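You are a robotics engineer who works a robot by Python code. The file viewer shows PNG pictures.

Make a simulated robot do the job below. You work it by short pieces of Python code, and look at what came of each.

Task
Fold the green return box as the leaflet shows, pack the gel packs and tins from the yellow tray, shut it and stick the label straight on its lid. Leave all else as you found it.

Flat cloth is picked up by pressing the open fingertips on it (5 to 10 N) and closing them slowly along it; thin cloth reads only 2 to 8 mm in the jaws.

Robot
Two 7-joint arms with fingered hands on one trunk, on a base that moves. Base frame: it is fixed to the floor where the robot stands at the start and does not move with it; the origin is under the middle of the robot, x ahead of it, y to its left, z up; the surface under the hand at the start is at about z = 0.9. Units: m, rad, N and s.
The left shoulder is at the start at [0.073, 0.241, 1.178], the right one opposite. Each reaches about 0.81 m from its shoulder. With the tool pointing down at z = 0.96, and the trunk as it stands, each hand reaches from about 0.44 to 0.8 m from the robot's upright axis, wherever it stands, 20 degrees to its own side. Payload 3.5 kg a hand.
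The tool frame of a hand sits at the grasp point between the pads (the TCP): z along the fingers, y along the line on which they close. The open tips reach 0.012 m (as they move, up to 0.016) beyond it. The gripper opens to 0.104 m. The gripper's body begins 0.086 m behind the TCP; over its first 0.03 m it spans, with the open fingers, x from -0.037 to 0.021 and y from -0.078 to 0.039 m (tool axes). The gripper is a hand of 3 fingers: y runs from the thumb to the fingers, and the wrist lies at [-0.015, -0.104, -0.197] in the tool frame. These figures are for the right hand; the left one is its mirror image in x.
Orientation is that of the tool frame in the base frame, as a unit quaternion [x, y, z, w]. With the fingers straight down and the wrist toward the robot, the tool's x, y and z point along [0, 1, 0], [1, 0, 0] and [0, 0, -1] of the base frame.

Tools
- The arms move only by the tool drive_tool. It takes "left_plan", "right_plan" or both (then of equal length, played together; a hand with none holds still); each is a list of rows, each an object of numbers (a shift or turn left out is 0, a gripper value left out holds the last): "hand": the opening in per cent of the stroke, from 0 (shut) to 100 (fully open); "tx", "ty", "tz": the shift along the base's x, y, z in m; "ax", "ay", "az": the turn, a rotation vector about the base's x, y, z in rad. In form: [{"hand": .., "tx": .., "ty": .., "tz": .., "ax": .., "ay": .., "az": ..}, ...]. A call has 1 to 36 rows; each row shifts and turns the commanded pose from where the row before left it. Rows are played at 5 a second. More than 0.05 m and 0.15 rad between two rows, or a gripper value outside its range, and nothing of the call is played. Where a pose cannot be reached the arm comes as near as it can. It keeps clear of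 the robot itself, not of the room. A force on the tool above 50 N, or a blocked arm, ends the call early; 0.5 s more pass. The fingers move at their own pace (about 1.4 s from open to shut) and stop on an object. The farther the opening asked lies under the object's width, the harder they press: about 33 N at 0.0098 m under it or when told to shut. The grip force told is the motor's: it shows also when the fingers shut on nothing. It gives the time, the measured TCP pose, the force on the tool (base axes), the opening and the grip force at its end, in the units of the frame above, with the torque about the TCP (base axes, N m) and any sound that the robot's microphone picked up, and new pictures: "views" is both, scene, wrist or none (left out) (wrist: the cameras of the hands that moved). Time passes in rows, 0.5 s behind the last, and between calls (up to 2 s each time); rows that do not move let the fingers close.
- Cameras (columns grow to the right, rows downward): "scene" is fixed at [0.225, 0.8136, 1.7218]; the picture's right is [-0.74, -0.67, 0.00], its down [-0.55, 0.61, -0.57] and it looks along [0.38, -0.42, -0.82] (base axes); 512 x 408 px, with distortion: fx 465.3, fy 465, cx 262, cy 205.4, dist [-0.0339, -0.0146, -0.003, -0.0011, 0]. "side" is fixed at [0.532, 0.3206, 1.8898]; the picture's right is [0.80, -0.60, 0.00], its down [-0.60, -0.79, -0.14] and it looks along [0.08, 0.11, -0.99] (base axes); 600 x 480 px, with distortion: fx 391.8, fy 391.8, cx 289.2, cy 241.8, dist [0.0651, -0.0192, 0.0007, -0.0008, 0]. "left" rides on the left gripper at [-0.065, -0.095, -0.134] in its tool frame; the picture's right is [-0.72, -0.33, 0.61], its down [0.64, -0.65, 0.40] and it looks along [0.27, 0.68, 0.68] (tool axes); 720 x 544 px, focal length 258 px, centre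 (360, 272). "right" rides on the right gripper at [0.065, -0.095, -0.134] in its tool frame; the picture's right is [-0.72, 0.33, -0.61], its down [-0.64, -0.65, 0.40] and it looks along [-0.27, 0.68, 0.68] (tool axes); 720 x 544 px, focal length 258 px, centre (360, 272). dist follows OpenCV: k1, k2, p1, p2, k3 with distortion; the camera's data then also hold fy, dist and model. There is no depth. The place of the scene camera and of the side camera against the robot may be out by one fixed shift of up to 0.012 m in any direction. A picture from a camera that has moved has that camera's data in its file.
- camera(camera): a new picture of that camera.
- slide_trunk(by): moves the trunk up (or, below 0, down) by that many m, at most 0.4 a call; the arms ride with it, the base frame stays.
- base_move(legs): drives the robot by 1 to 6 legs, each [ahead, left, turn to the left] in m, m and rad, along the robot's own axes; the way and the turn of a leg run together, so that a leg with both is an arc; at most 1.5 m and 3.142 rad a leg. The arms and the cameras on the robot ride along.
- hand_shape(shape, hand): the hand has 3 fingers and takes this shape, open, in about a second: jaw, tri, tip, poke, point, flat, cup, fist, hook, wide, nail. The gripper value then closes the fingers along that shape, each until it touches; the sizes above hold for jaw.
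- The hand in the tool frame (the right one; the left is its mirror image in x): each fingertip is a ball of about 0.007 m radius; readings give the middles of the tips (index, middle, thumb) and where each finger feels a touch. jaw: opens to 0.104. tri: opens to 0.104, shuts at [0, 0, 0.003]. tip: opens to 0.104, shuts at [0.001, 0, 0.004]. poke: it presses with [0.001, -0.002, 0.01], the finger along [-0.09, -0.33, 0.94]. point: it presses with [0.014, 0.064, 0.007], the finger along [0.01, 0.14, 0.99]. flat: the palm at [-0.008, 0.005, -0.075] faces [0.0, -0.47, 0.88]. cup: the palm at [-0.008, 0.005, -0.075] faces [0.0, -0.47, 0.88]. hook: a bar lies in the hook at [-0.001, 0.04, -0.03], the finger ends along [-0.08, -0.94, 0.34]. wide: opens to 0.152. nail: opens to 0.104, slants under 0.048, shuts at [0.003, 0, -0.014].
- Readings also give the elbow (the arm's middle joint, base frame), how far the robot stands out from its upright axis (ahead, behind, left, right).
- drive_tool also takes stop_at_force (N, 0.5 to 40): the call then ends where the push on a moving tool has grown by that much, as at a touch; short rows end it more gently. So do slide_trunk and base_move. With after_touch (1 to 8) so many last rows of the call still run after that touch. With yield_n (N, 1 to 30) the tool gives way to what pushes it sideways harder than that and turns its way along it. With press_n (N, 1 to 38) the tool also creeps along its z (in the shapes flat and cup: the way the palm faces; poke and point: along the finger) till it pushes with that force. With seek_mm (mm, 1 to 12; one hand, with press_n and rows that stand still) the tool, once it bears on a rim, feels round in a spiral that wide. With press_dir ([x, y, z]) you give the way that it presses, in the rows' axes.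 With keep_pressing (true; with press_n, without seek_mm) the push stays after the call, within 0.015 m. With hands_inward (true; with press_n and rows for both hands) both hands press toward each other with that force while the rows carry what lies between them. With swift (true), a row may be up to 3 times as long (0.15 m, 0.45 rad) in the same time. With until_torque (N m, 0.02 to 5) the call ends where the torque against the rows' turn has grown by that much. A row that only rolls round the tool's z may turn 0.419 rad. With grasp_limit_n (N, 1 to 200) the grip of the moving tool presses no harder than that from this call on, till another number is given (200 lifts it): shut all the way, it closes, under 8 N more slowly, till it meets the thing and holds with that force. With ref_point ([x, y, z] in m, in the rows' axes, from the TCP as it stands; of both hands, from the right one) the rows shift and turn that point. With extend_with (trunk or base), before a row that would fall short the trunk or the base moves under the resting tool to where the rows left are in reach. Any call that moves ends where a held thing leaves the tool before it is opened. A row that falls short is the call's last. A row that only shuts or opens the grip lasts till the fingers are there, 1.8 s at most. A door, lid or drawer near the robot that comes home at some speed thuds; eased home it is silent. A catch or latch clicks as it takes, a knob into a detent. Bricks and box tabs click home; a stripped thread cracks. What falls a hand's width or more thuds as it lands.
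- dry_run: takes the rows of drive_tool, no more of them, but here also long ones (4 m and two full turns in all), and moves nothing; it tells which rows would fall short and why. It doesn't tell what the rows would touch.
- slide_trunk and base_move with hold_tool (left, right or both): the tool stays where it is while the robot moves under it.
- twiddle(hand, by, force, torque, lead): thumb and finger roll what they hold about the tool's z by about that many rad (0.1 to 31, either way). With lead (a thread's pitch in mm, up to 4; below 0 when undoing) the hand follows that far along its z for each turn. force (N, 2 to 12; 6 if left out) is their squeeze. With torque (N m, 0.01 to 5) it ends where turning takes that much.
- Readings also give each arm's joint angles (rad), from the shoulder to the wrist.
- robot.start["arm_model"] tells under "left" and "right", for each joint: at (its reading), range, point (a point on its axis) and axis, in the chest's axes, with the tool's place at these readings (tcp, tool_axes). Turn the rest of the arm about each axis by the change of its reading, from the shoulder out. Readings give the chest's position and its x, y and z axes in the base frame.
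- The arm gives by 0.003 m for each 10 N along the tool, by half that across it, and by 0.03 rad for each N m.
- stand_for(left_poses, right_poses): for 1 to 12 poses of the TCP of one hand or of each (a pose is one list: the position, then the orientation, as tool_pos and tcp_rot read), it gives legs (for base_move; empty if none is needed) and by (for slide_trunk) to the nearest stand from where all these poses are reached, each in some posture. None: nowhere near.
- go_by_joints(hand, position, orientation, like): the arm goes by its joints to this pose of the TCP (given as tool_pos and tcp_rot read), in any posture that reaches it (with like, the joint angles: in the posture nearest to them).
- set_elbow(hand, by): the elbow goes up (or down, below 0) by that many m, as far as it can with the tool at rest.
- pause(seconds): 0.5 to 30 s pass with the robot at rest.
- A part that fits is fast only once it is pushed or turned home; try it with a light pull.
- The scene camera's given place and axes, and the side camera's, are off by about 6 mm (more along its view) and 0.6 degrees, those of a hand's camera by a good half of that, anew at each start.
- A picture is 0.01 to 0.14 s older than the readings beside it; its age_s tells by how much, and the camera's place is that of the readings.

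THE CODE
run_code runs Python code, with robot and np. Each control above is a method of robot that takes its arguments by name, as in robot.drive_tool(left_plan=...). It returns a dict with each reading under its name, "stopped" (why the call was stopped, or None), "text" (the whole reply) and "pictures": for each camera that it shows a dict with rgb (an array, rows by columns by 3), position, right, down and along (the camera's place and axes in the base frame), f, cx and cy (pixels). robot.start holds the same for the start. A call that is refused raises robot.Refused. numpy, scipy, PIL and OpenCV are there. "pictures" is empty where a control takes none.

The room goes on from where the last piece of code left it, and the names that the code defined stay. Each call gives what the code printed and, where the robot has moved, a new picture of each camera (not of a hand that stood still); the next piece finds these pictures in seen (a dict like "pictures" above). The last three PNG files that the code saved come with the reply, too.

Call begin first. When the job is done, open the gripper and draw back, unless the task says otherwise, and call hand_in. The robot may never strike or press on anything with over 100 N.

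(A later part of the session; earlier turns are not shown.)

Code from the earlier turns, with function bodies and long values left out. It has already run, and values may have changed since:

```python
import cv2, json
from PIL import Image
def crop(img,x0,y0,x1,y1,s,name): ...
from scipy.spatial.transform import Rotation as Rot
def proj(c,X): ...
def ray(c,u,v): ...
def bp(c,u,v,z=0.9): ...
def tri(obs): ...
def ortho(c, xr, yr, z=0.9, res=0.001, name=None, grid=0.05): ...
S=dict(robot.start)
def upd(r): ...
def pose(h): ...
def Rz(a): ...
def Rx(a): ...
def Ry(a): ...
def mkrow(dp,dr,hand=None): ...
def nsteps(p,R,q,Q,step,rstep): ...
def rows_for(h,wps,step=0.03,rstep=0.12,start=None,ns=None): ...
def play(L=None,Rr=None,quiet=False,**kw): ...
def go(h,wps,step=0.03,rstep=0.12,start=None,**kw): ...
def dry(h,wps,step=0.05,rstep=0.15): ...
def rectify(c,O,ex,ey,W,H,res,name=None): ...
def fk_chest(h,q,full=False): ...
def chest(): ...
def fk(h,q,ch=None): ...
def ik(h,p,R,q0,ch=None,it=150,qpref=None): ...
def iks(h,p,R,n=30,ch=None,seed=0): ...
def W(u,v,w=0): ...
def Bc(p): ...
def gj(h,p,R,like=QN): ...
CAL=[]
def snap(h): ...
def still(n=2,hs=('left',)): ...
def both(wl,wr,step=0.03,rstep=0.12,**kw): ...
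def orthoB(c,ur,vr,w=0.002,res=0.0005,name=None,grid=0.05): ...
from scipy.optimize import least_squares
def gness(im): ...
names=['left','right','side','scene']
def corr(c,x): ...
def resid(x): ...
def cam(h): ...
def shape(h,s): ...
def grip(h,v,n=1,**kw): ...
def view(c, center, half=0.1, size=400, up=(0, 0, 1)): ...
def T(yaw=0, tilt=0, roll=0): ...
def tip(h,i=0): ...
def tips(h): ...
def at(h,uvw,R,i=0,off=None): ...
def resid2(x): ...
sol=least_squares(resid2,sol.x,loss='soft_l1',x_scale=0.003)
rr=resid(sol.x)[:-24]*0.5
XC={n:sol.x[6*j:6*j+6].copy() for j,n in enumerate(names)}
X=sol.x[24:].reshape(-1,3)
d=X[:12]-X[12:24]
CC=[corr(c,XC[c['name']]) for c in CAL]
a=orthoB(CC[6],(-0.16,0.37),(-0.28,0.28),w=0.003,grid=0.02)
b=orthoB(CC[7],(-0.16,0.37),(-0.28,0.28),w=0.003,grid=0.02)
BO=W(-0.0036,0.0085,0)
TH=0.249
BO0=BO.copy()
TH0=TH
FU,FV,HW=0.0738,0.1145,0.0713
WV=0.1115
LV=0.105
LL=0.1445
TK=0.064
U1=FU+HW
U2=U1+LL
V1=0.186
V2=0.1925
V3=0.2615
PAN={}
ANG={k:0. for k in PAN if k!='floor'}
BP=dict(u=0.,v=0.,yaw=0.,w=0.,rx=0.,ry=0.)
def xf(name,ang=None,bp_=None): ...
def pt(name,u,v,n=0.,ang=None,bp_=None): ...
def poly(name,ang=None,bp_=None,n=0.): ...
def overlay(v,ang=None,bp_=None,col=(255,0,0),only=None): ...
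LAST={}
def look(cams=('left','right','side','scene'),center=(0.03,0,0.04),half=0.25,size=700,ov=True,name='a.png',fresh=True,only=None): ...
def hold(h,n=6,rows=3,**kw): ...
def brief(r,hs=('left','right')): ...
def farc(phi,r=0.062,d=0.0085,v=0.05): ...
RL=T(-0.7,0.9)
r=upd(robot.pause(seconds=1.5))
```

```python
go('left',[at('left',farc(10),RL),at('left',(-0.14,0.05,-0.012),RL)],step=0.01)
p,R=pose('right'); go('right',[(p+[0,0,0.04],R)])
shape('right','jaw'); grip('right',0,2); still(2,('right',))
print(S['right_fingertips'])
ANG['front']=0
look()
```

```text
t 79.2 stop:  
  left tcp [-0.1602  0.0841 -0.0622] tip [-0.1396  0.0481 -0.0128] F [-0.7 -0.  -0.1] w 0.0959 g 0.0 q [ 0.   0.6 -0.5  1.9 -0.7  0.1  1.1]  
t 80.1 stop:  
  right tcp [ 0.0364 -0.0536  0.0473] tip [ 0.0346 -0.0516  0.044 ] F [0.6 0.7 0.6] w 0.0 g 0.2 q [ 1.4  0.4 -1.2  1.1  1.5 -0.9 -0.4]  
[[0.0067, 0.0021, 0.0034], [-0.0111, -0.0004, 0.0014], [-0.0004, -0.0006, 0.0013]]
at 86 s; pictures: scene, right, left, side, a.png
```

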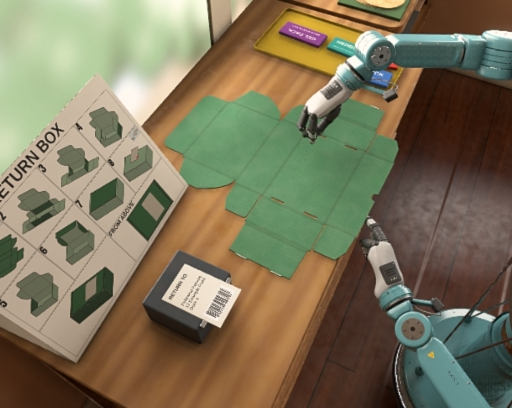

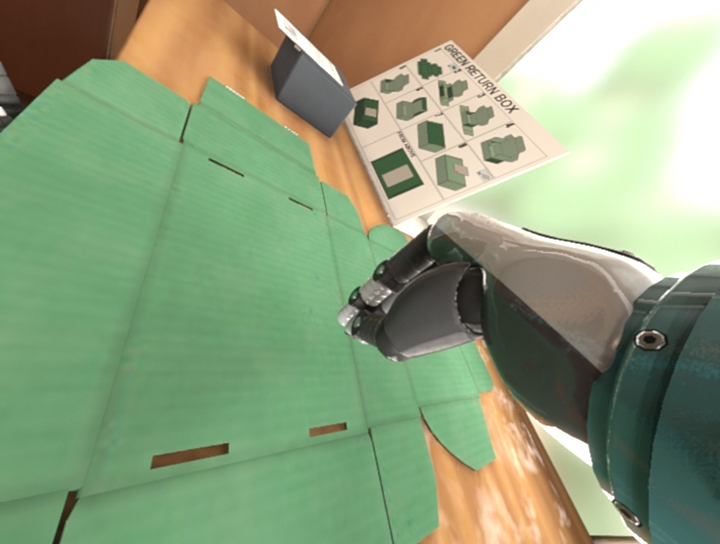

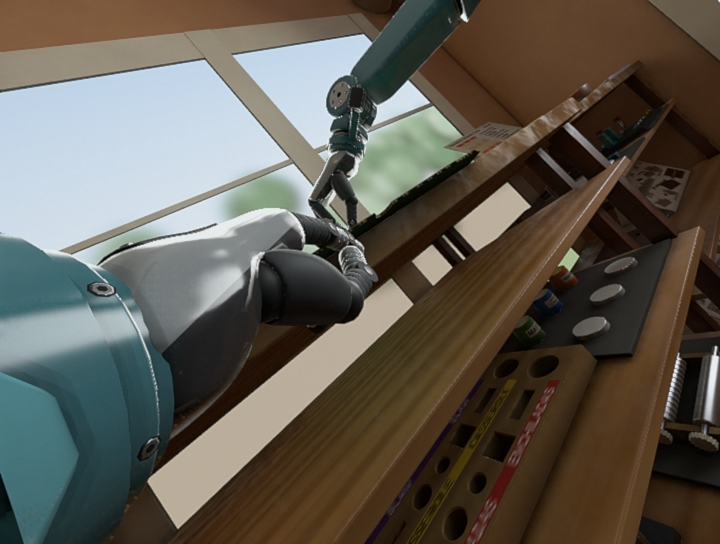

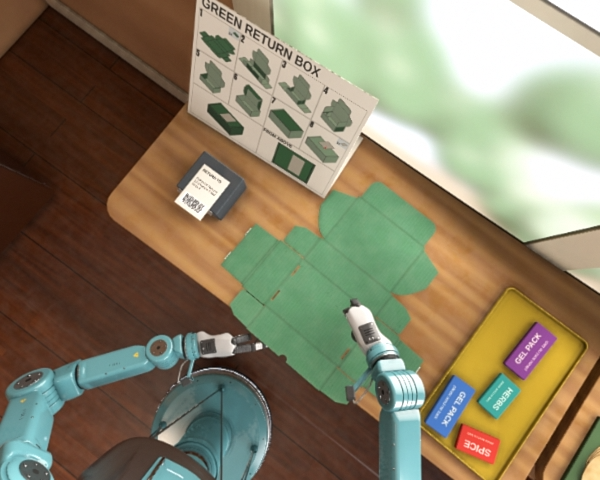

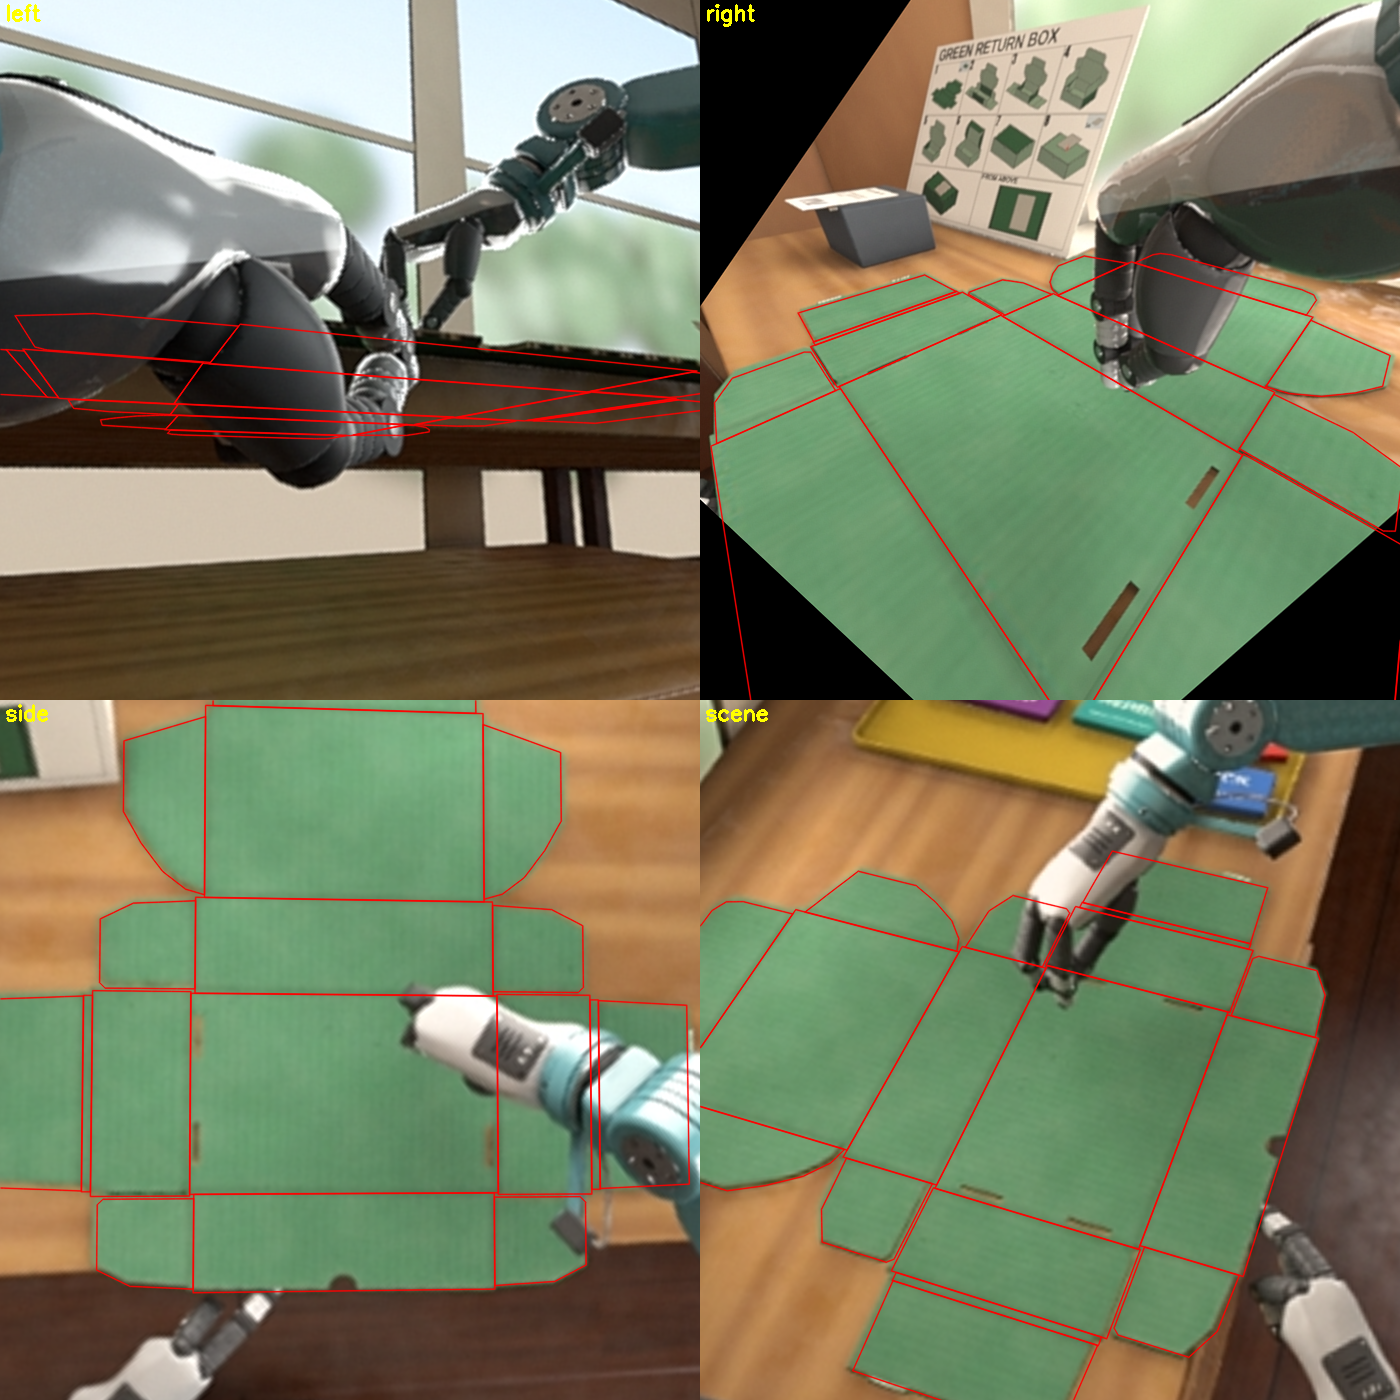

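```python
RR=T(1.35,0.0)
go('right',[(W(-0.025,-0.035,0.04),RR),(W(-0.025,-0.035,0.018),RR)])
hold('right',11,rows=6)
def meanF(h,sec=1.0):
    r=upd(robot.pause(seconds=sec)); return Rz(-TH).apply(r[h+'_force'])
for a,b in ((0,15),(25,35),(45,55),(65,75),(82,90)):
    Rl=T(-0.6,0.9-0.35*b/90)
    r=go('left',[at('left',farc(a),T(-0.6,0.9-0.35*a/90)),at('left',farc(b),Rl)],step=0.01,stop_at_force=8,quiet=True)
    F=meanF('left'); print(b,r['stopped'],F.round(2),np.linalg.norm(F).round(2),Bc(tip('left')),S.get('left_touch'),'R',Bc(tip('right')),S['right_force'])
ANG['front']=90
look()
```

```text
t 87.1 stop:  
  right tcp [-0.0252 -0.0362  0.0174] tip [-0.0313 -0.0327  0.014 ] F [ 0.4  0.7 -0.5] w 0.0002 g 32.6 q [ 1.4  0.3 -1.2  1.1  1.6 -1.1 -0.7]  
t 88.4 stop:  
  right tcp [-0.0255 -0.0342  0.014 ] tip [-0.0319 -0.0315  0.0108] F [ 0.   0.5 11.1] w 0.0002 g 33.1 q [ 1.4  0.3 -1.2  1.1  1.6 -1.1 -0.7]  
15 None [-2.25  0.88 -2.9 ] 3.78 [-0.1365  0.0536  0.0102] [[-0.0097, 0.0681, -0.0158], None, None] R [-0.0317 -0.0313  0.0108] [1.7, 1.3, 11.3]
35 None [-2.3   1.93 -4.2 ] 5.16 [-0.1294  0.0495  0.0277] [[-0.0104, 0.0682, -0.0078], None, None] R [-0.0324 -0.0331  0.0113] [0.6, 0.6, 11.6]
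55 None [-2.04 -0.72 -3.8 ] 4.37 [-0.1172  0.047   0.0482] [[-0.0109, 0.0702, -0.0014], None, None] R [-0.0324 -0.0331  0.0113] [1.4, 1.5, 10.5]
75 None [-3.59 -0.33 -2.4 ] 4.33 [-0.1     0.0491  0.0598] [[-0.0101, 0.0692, 0.0046], None, None] R [-0.0321 -0.033   0.0113] [2.0, 3.4, 11.8]
90 None [-2.28 -0.45 -0.6 ] 2.4 [-0.0809  0.0524  0.0645] [[-0.0099, 0.069, 0.0051], None, None] R [-0.0321 -0.033   0.0113] [2.2, 2.1, 11.4]
at 100 s; pictures: scene, right, left, side, a.png
```

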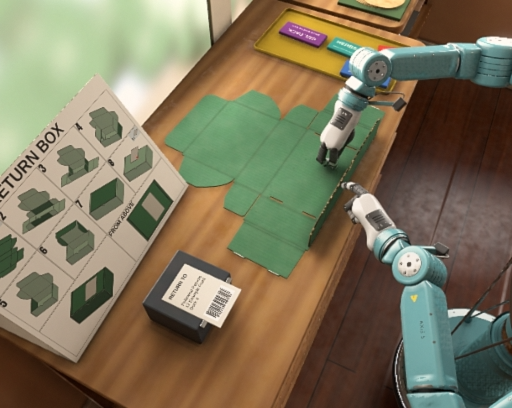

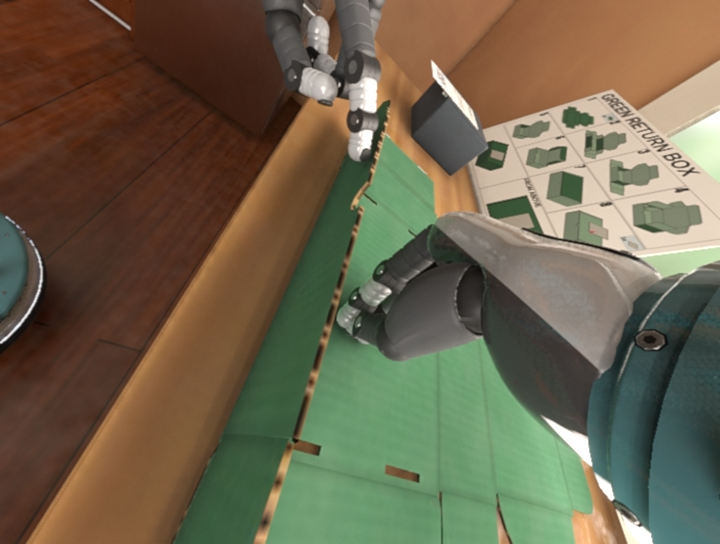

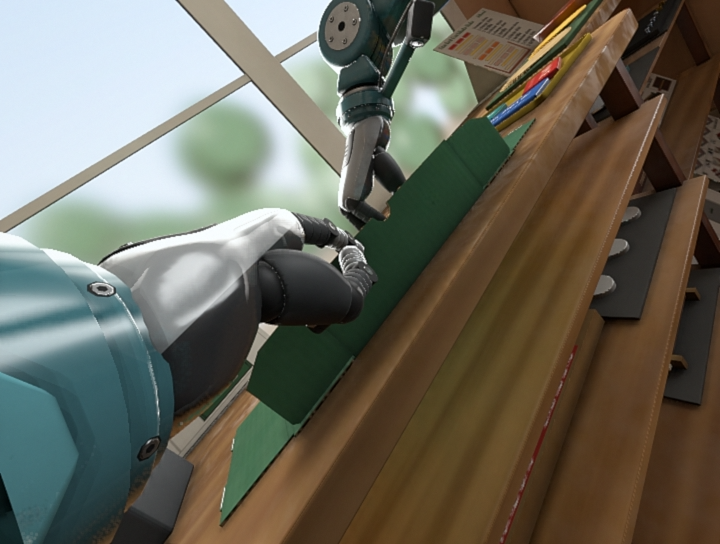

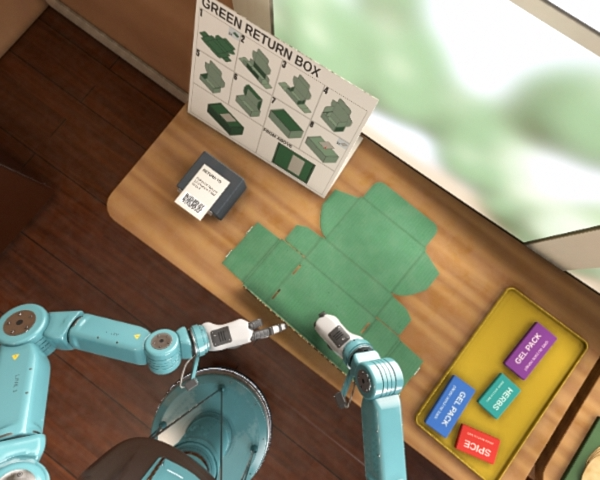

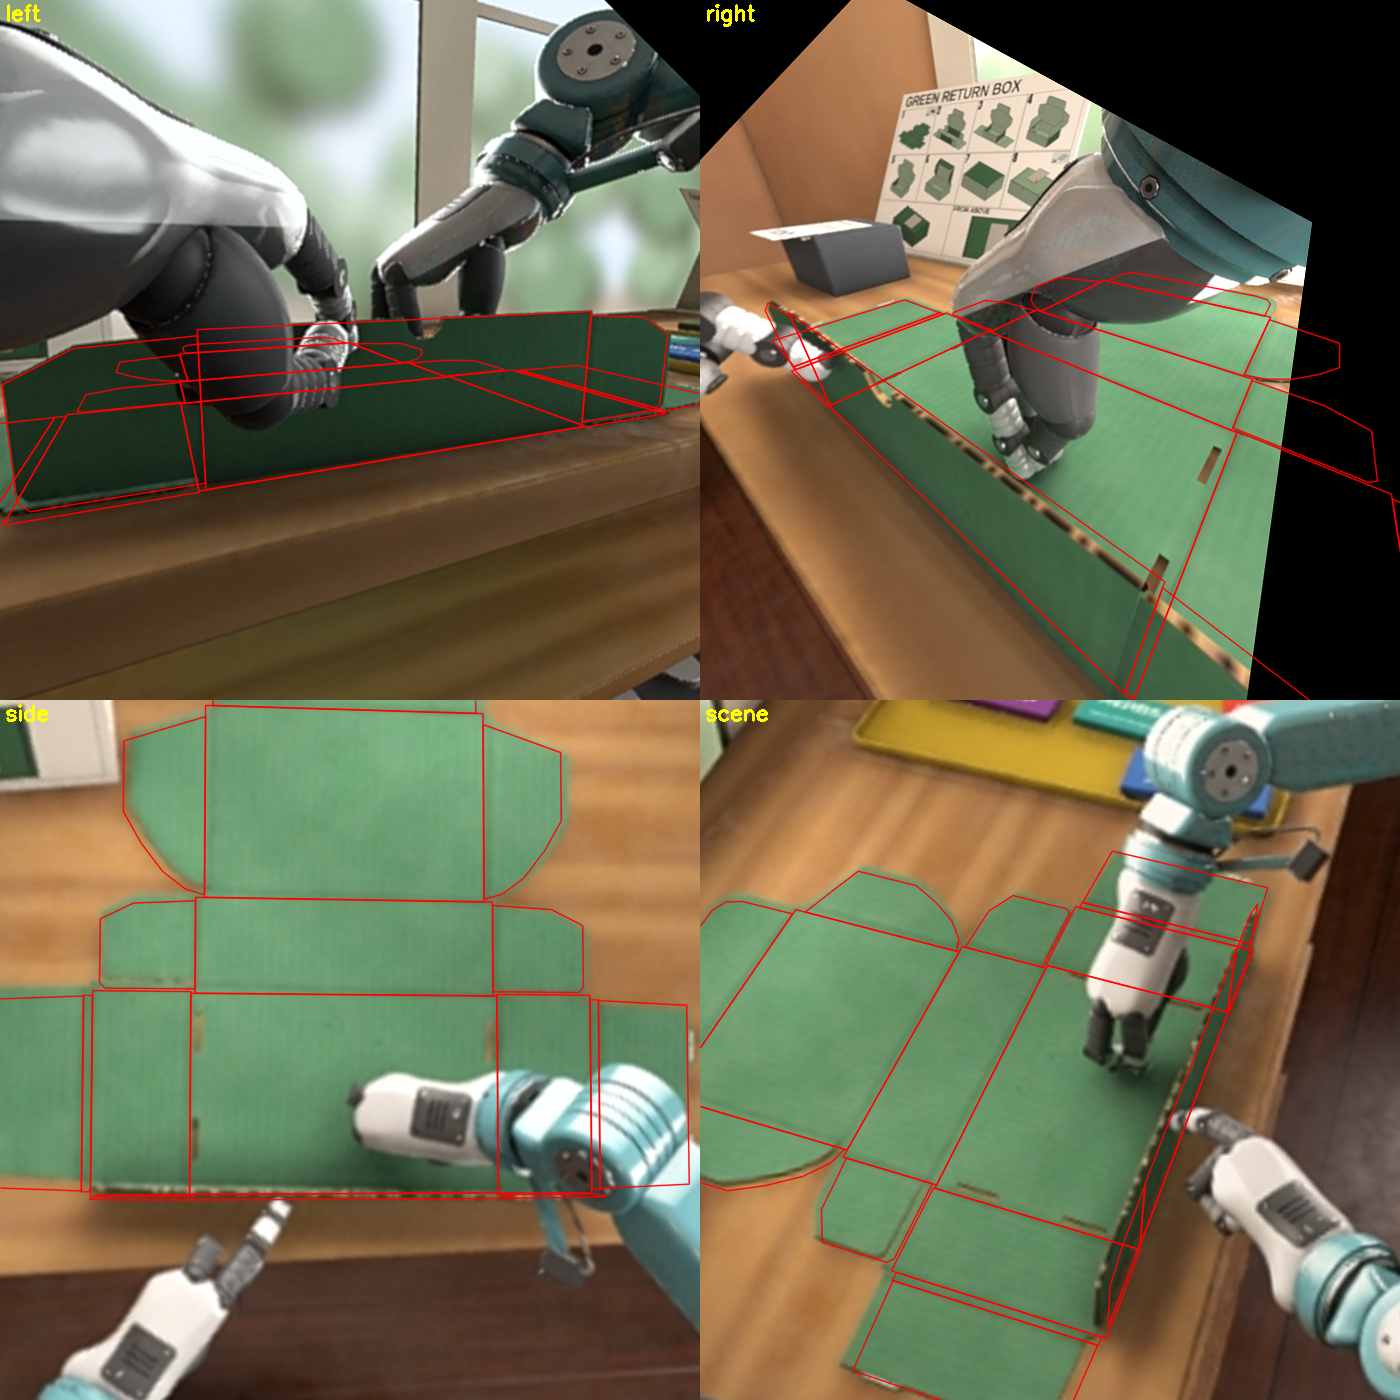

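```python
Rl=T(-0.6,0.55)
go('left',[at('left',farc(70),Rl),at('left',(-0.14,0.05,0.06),Rl),at('left',(-0.17,0.08,0.09),Rl)],step=0.015)
def visible(c,X,ang,b,own):
    vis=np.ones(len(X),bool); D=X-c['position']
    for k in PAN:
        R,t=xf(k,ang,b); o=R.T@(c['position']-t); d=D@R
        with np.errstate(divide='ignore',invalid='ignore'): s=-o[2]/d[:,2]
        L=np.linalg.norm(D,axis=1)
        ok=(s>0)&((1-s)*L>0.006)&(own!=k)
        q=o[:2]+s[:,None]*d[:,:2]; pl=np.array(PAN[k][3],np.float32)*1000
        for i in np.where(ok&vis)[0]:
            if cv2.pointPolygonTest(pl,(float(q[i,0]*1000),float(q[i,1]*1000)),False)>0: vis[i]=False
    return vis
EDG=[]
def mkedges():
    global EDG; EDG=[]
    for k,(par,hp,ax,pl) in PAN.items():
        if k=='floor' or k.startswith('sp'): continue
        pl=np.array(pl)
        for i in range(len(pl)-1):
            a,b=pl[i],pl[i+1]; L=np.linalg.norm(b-a); n=max(1,int(L/0.008))
            for s in (np.arange(n)+0.5)/n: EDG.append((k,a+(b-a)*s,(b-a)/L))
    for k in ('front','back','sideL','sideR'):
        pl=np.array(PAN[k][3]); a,b=pl[-1],pl[0]; L=np.linalg.norm(b-a); n=int(L/0.008)
        for s in (np.arange(n)+0.5)/n: EDG.append((k,a+(b-a)*s,(b-a)/L))
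mkedges()
def edgepts(ang,b):
    tf={k:xf(k,ang,b) for k in PAN}
    X=np.array([tf[k][0][:,:2]@p+tf[k][1] for k,p,d in EDG]); D=np.array([tf[k][0][:,:2]@d for k,p,d in EDG]); return X,D
def fit(keys,cams=('left','right','side','scene'),rad=(0.012,0.007,0.004,0.003),verbose=True):
    own=np.array([e[0] for e in EDG])
    def unpack(x):
        a=dict(ANG); b=dict(BP)
        for k,v in zip(keys,x):
            if k in b: b[k]=v*(0.001 if k in 'uvw' else 0.01)
            else: a[k]=v
        return a,b
    x=np.array([BP[k]/(0.001 if k in 'uvw' else 0.01) if k in BP else ANG[k] for k in keys],float); x00=x.copy()
    F={}
    for h in cams:
        im=LAST[h]['rgb'].astype(np.float32); g=gness(im)
        F[h]=cv2.GaussianBlur(np.dstack([g*4,np.log(im[...,1]+10)*0.8]),(0,0),0.7)
    for rd in rad:
        a,b=unpack(x); X,D=edgepts(a,b); M=[]
        for h in cams:
            c=LAST[h]; vis=visible(c,X,a,b,own); uv=proj(c,X); t=proj(c,X+D*0.002)-uv
            t/=np.linalg.norm(t,axis=1,keepdims=True)+1e-9; n=np.c_[-t[:,1],t[:,0]]
            sc=c['f']/np.maximum(0.05,(X-c['position'])@c['along'])
            Hh,Ww=c['rgb'].shape[:2]; vis&=(uv[:,0]>8)&(uv[:,0]<Ww-8)&(uv[:,1]>8)&(uv[:,1]<Hh-8)
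            s=np.linspace(-1,1,33); off=s[None]*np.maximum(2.0,rd*sc)[:,None]
            Pp=(uv[:,None]+off[...,None]*n[:,None]).astype(np.float32)
            pr=cv2.remap(F[h],Pp[...,0],Pp[...,1],cv2.INTER_LINEAR)
            P1_=(Pp+n[:,None]*1.0).astype(np.float32); P2_=(Pp-n[:,None]*1.0).astype(np.float32)
            A=cv2.remap(F[h],P1_[...,0],P1_[...,1],cv2.INTER_LINEAR); B=cv2.remap(F[h],P2_[...,0],P2_[...,1],cv2.INTER_LINEAR)
            G=np.linalg.norm(A-B,axis=2)*(np.maximum(A[...,0],B[...,0])>0.35)*(1-0.4*s**2)
            j=G.argmax(1); gm=G.max(1); ok=vis&(gm>0.09)&(j>0)&(j<32)
            i=np.where(ok)[0]; M.append((c,i,Pp[i,j[i]],n[i],np.minimum(1,gm[i]/0.3)/np.maximum(1,sc[i]*0.0015)))
        def res(x):
            a,b=unpack(x); X,_=edgepts(a,b)
            return np.concatenate([((proj(c,X[i])-q)*n).sum(1)*w for c,i,q,n,w in M]+[(x-x00)*0.02])
        so=least_squares(res,x,loss='cauchy',f_scale=0.7,max_nfev=12); x=so.x
    a,b=unpack(x); ANG.update(a); BP.update(b)
    if verbose: print('fit',{k:round(float(BP[k]),4) if k in BP else round(float(ANG[k]),1) for k in keys},'n',len(so.fun),'med',np.median(abs(so.fun)).round(2))
look(ov=False)
ANG['front']=65
fit(['u','v','yaw','front'],rad=(0.02,0.012,0.007,0.004,0.003)); look(fresh=False)
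```

```text
t 102.3 stop:  ['left hand out of reach, approached as far as the arm can: row 8 (row 8: joint 4 at its end (1 is at the shoulder); short by 0.008 m and 0.0 rad)']
  left tcp [-0.1925  0.1104  0.0442] tip [-0.1552  0.0695  0.0776] F [ 0.4 -0.3 -0.2] w 0.0961 g 0.0 q [ 0.6  1.1 -1.   2.5  0.1 -0.8  1. ]  
fit {'u': 0.003, 'v': 0.0006, 'yaw': -0.023, 'front': 58.3} n 987 med 0.37
at 102 s; pictures: scene, left, side, a.png
```

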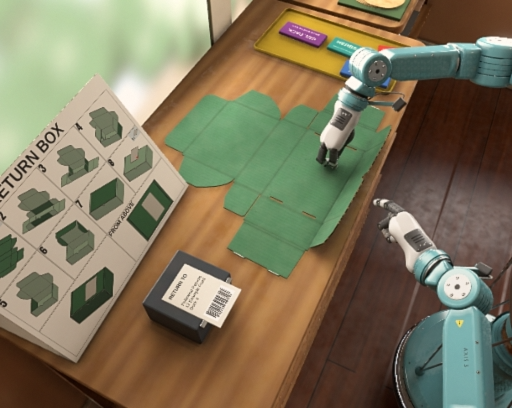

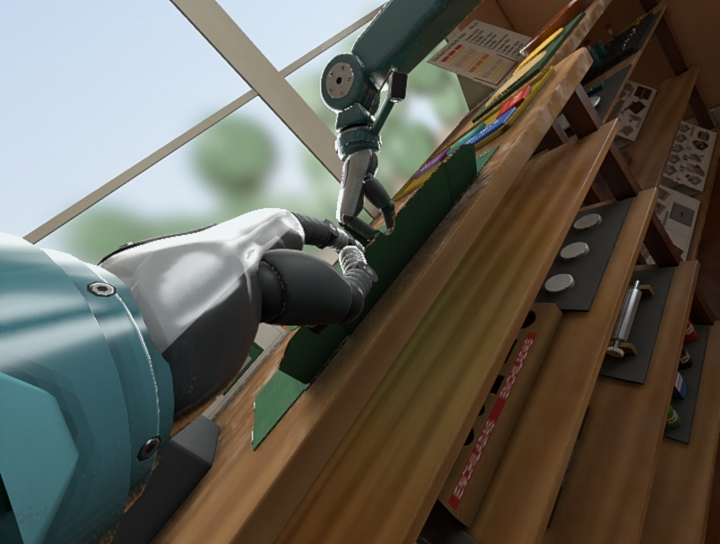

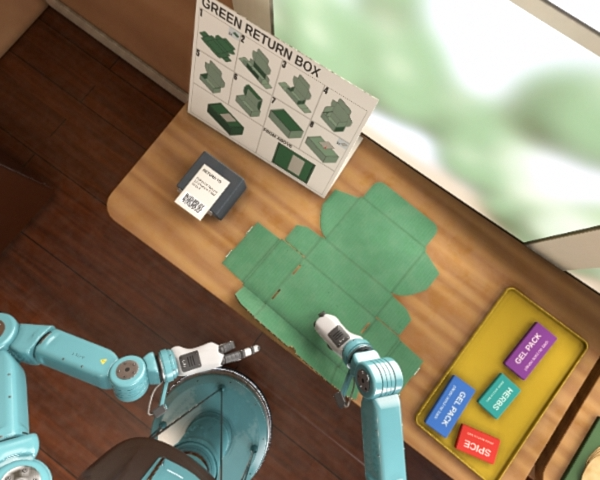

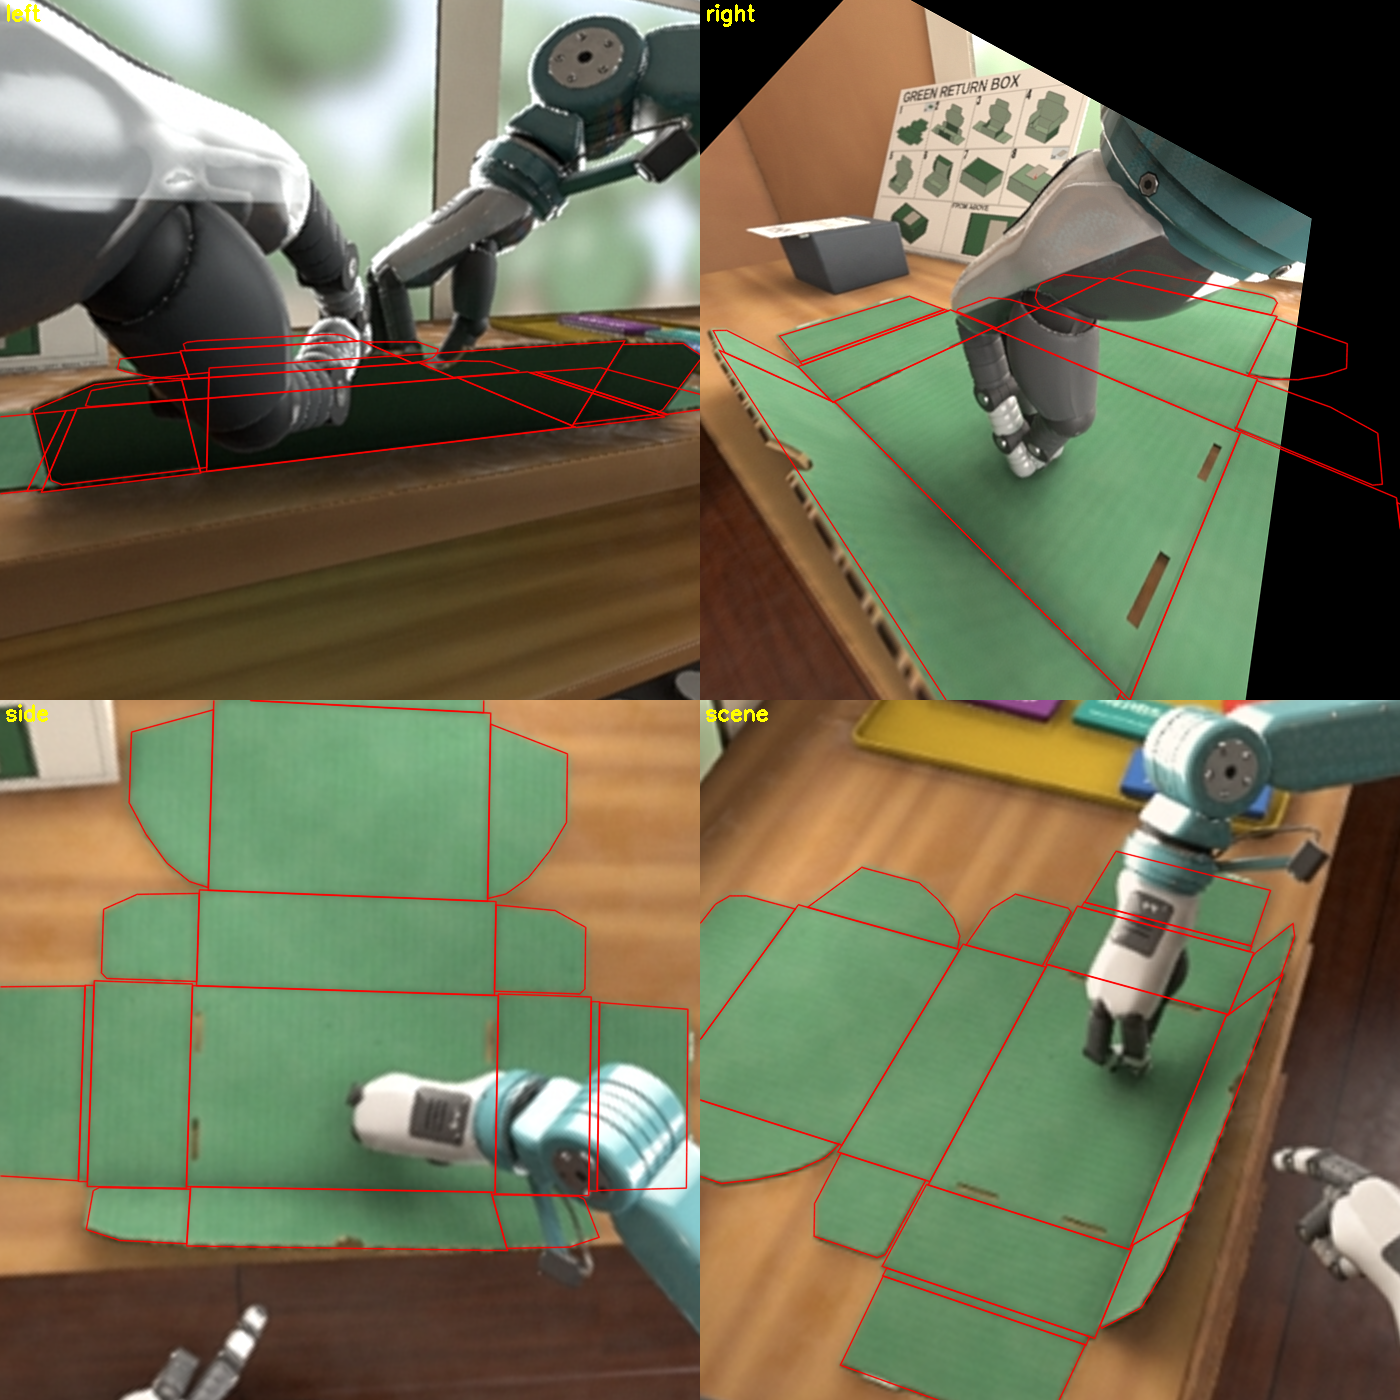

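```python
def rebase():
    global BO,TH
    BO=W(BP['u'],BP['v'],0); TH=TH+BP['yaw']; BP.update(u=0.,v=0.,yaw=0.)
    print('box vs start',Rz(-TH0).apply(BO-BO0),round(TH-TH0,3))
rebase()
def up(h,d=0.03,**kw):
    p,R=pose(h); return go(h,[(p+[0,0,d],R)],**kw)
up('right',0.015,quiet=True)
RR=T(1.35,0.0)
go('right',[(W(0.015,0.0,0.03),RR),(W(0.015,0.0,0.017),RR)])
hold('right',11,rows=5)
go('left',[at('left',farc(50,v=0.025,r=0.058),T(-0.6,0.55))],step=0.02)
go('left',[at('left',farc(a,v=0.025,r=0.058),T(-0.6,0.55-0.25*max(0,a-80)/42)) for a in (60,70,80,90,100,110,122)],step=0.01,stop_at_force=8)
print(meanF('left'))
ANG['front']=122; look(ov=False); fit(['u','v','yaw','front'])
go('left',[at('left',farc(a,v=0.025,r=0.06),T(-0.6,0.3)) for a in (110,100,90,80)]+[at('left',(-0.12,0.05,0.09),T(-0.6,0.3))],step=0.015)
ANG['front']=90; look(ov=False); fit(['u','v','yaw','front']); look(fresh=False)
```

```text
box vs start [0.003  0.0006 0.    ] -0.023
t 104.0 stop:  
  right tcp [0.0166 0.001  0.0163] tip [0.0094 0.002  0.0136] F [ 0.7 -0.4 -0.5] w 0.0002 g 32.8 q [ 1.5 -0.  -1.1  0.5  1.6 -1.2 -0.9]  
t 105.1 stop:  
  right tcp [0.0168 0.0026 0.0135] tip [0.0107 0.0028 0.0116] F [-0.8 -1.8 12. ] w 0.0002 g 32.9 q [ 1.5 -0.  -1.1  0.5  1.6 -1.2 -1. ]  
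t 106.4 stop:  
  left tcp [-0.1547  0.0658  0.0078] tip [-0.1174  0.0247  0.0411] F [ 0.6 -0.  -0.6] w 0.0961 g 0.1 q [ 0.7  0.9 -1.   2.3  0.1 -0.8  0.9]  
t 109.8 stop:  
  left tcp [-0.0934  0.0699  0.0366] tip [-0.0525  0.0233  0.0555] F [-6.   0.5 -0.9] w 0.0 g 0.1 q [ 1.1  0.8 -1.1  2.   0.7 -0.9  0.6] touch [[-0.01, 0.0703, 0.0054], -, -]
[-3.9353  0.2891 -0.1   ]
fit {'u': 0.0004, 'v': -0.0, 'yaw': -0.0047, 'front': 118.6} n 965 med 0.33
t 112.7 stop:  
  left tcp [-0.1625  0.0971  0.0694] tip [-0.1197  0.0527  0.0868] F [ 0.4 -0.9  0.4] w 0.0 g 0.1 q [ 1.1  0.9 -1.1  2.4  0.7 -1.1  0.8]  
fit {'u': 0.0004, 'v': -0.0001, 'yaw': -0.0044, 'front': 85.7} n 970 med 0.36
at 113 s; pictures: scene, right, left, side, a.png
```

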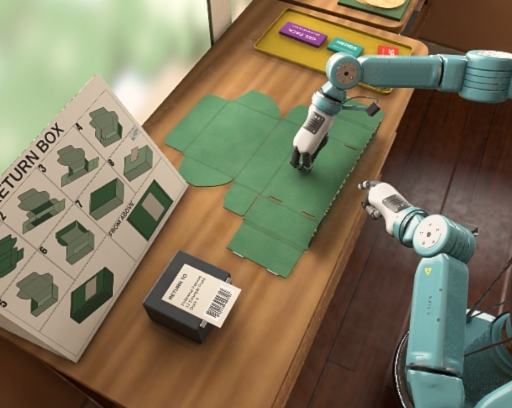

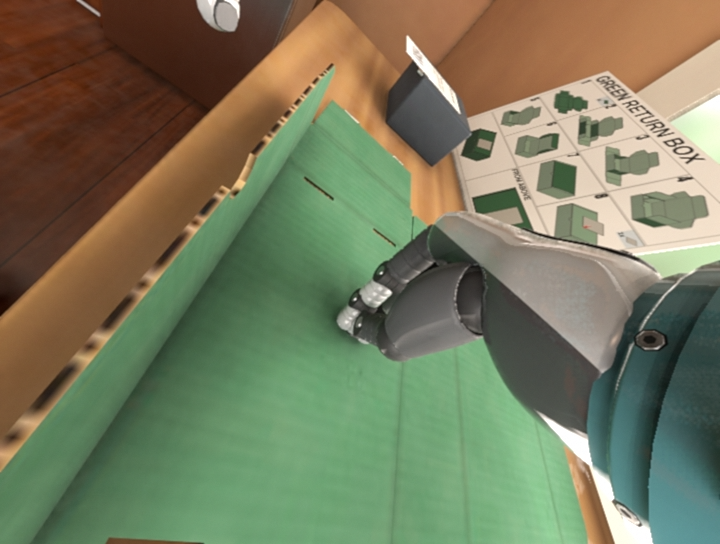

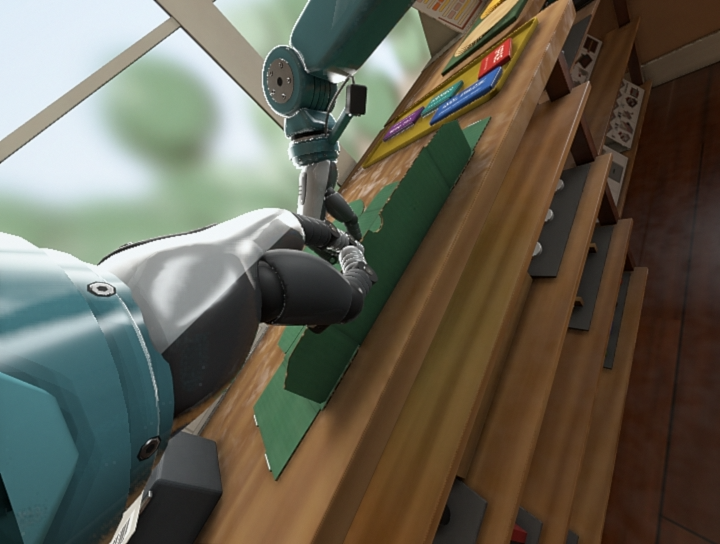

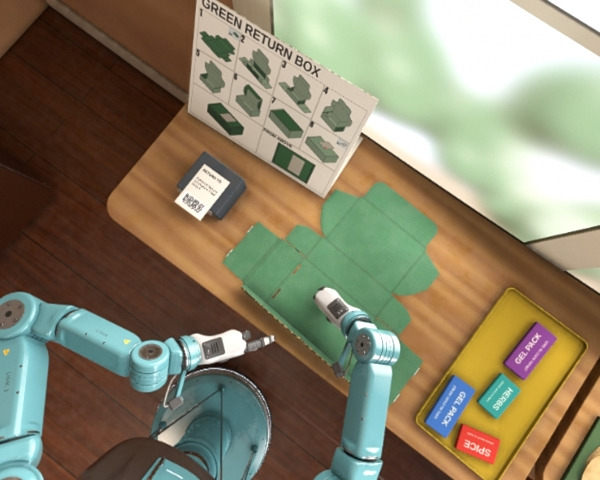

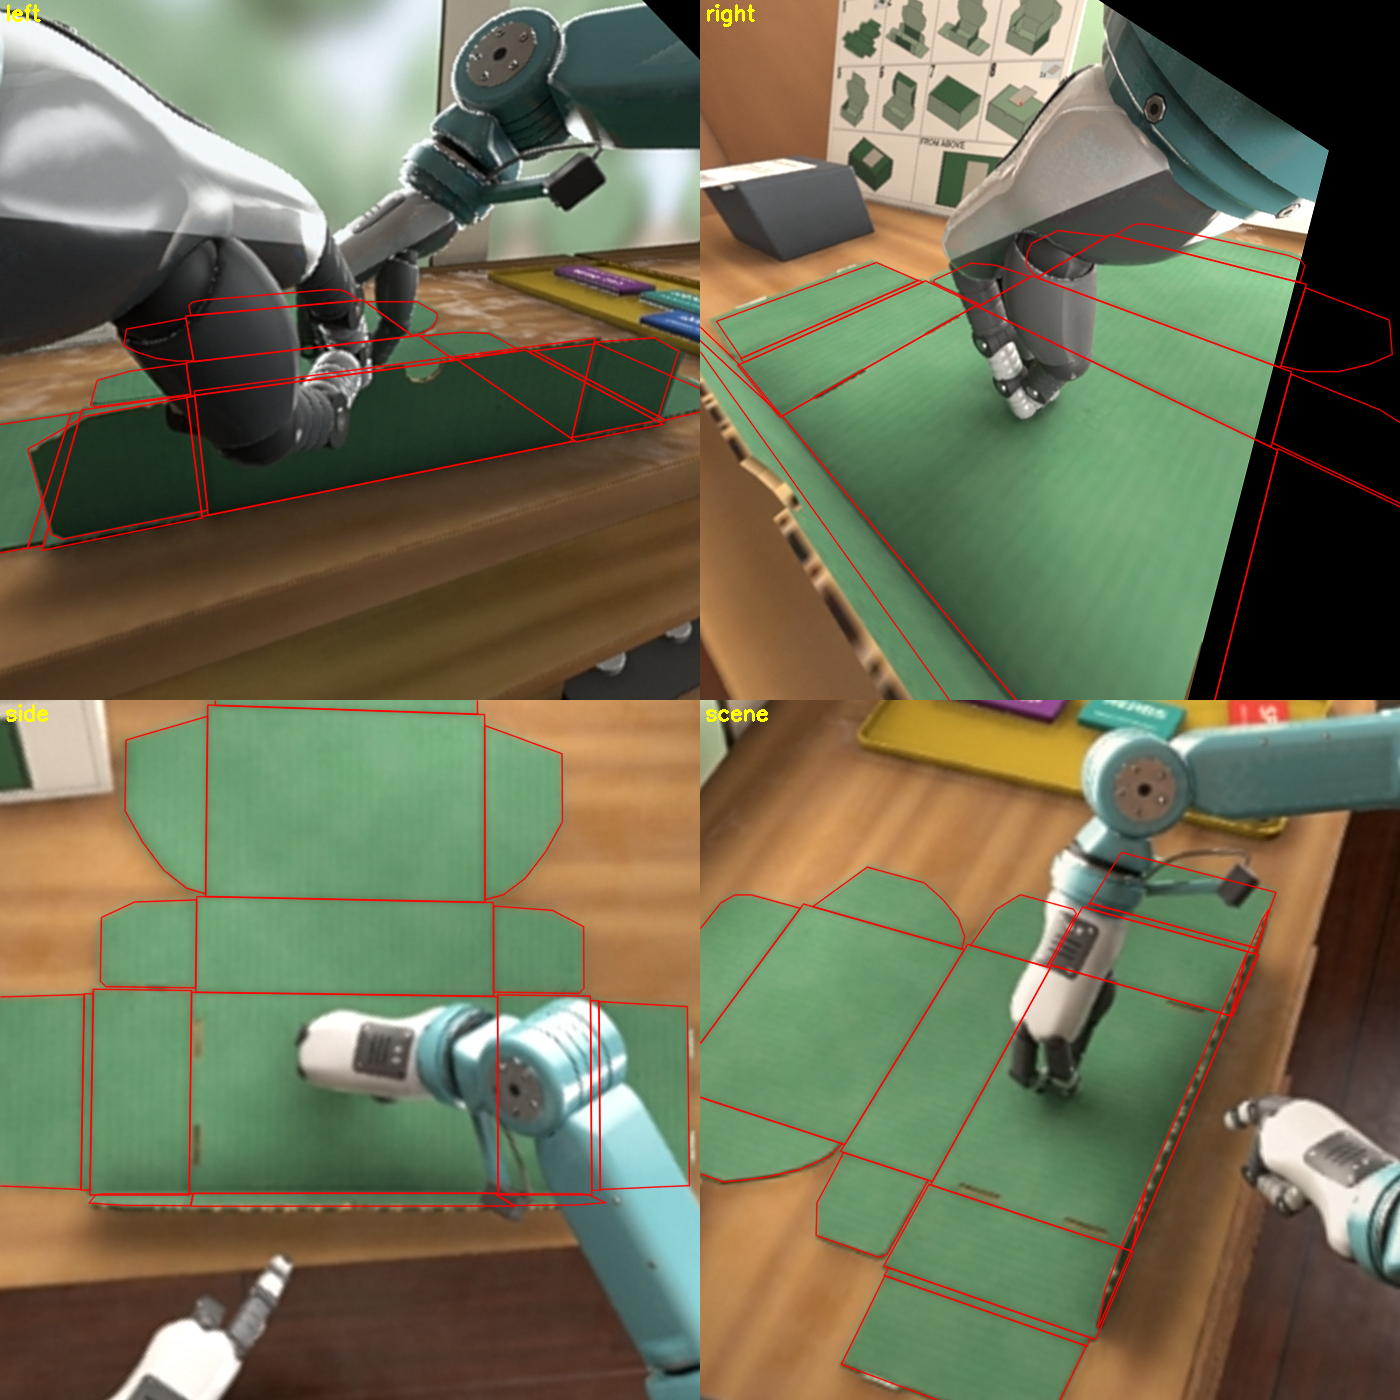

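```python
rebase()
upd(robot.pause(seconds=15))
look(ov=False); fit(['u','v','yaw','front'])
go('left',[at('left',farc(78,v=0.025,r=0.058),T(-0.6,0.4))],step=0.02)
go('left',[at('left',farc(a,v=0.025,r=0.058),T(-0.6,0.4-0.15*max(0,a-80)/42)) for a in (90,100,110,120,130)],step=0.01,stop_at_force=9)
print(meanF('left'))
ANG['front']=126; look(ov=False); fit(['u','v','yaw','front'])
go('left',[at('left',farc(a,v=0.025,r=0.06),T(-0.6,0.3)) for a in (115,100,90,80)]+[at('left',(-0.12,0.05,0.09),T(-0.6,0.3))],step=0.015)
ANG['front']=90; look(ov=False); fit(['u','v','yaw','front']); look(cams=('right','side'),fresh=False,center=(-0.07,0,0.04),half=0.2)
```

```text
box vs start [0.0034 0.0006 0.    ] -0.027
fit {'u': 0.0001, 'v': 0.0001, 'yaw': -0.0001, 'front': 85.6} n 964 med 0.37
t 128.7 stop:  
  left tcp [-0.1346  0.0665  0.0323] tip [-0.0935  0.0229  0.0551] F [ 1.  -0.2  0. ] w 0.0 g 0.1 q [ 1.   0.8 -1.1  2.2  0.4 -0.9  0.8]  
t 131.2 stop:  
  left tcp [-0.0862  0.0717  0.0387] tip [-0.0446  0.0258  0.0515] F [-4.5 -0.3 -0.8] w 0.0961 g 0.0 q [ 1.2  0.7 -1.2  2.   0.8 -1.   0.6] touch [[-0.0107, 0.067, 0.0058], -, -]
[-5.812   0.5919 -1.2   ]
fit {'u': 0.0003, 'v': 0.0003, 'yaw': -0.0016, 'front': 127.1} n 990 med 0.36
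t 134.5 stop:  
  left tcp [-0.1584  0.0951  0.0754] tip [-0.1174  0.0506  0.0942] F [ 0.5 -0.8 -0.6] w 0.0 g 0.0 q [ 1.1  0.9 -1.1  2.3  0.7 -1.   0.8]  
fit {'u': 0.0007, 'v': 0.0004, 'yaw': -0.0044, 'front': 85.9} n 972 med 0.36
at 135 s; pictures: scene, left, side, a.png
```

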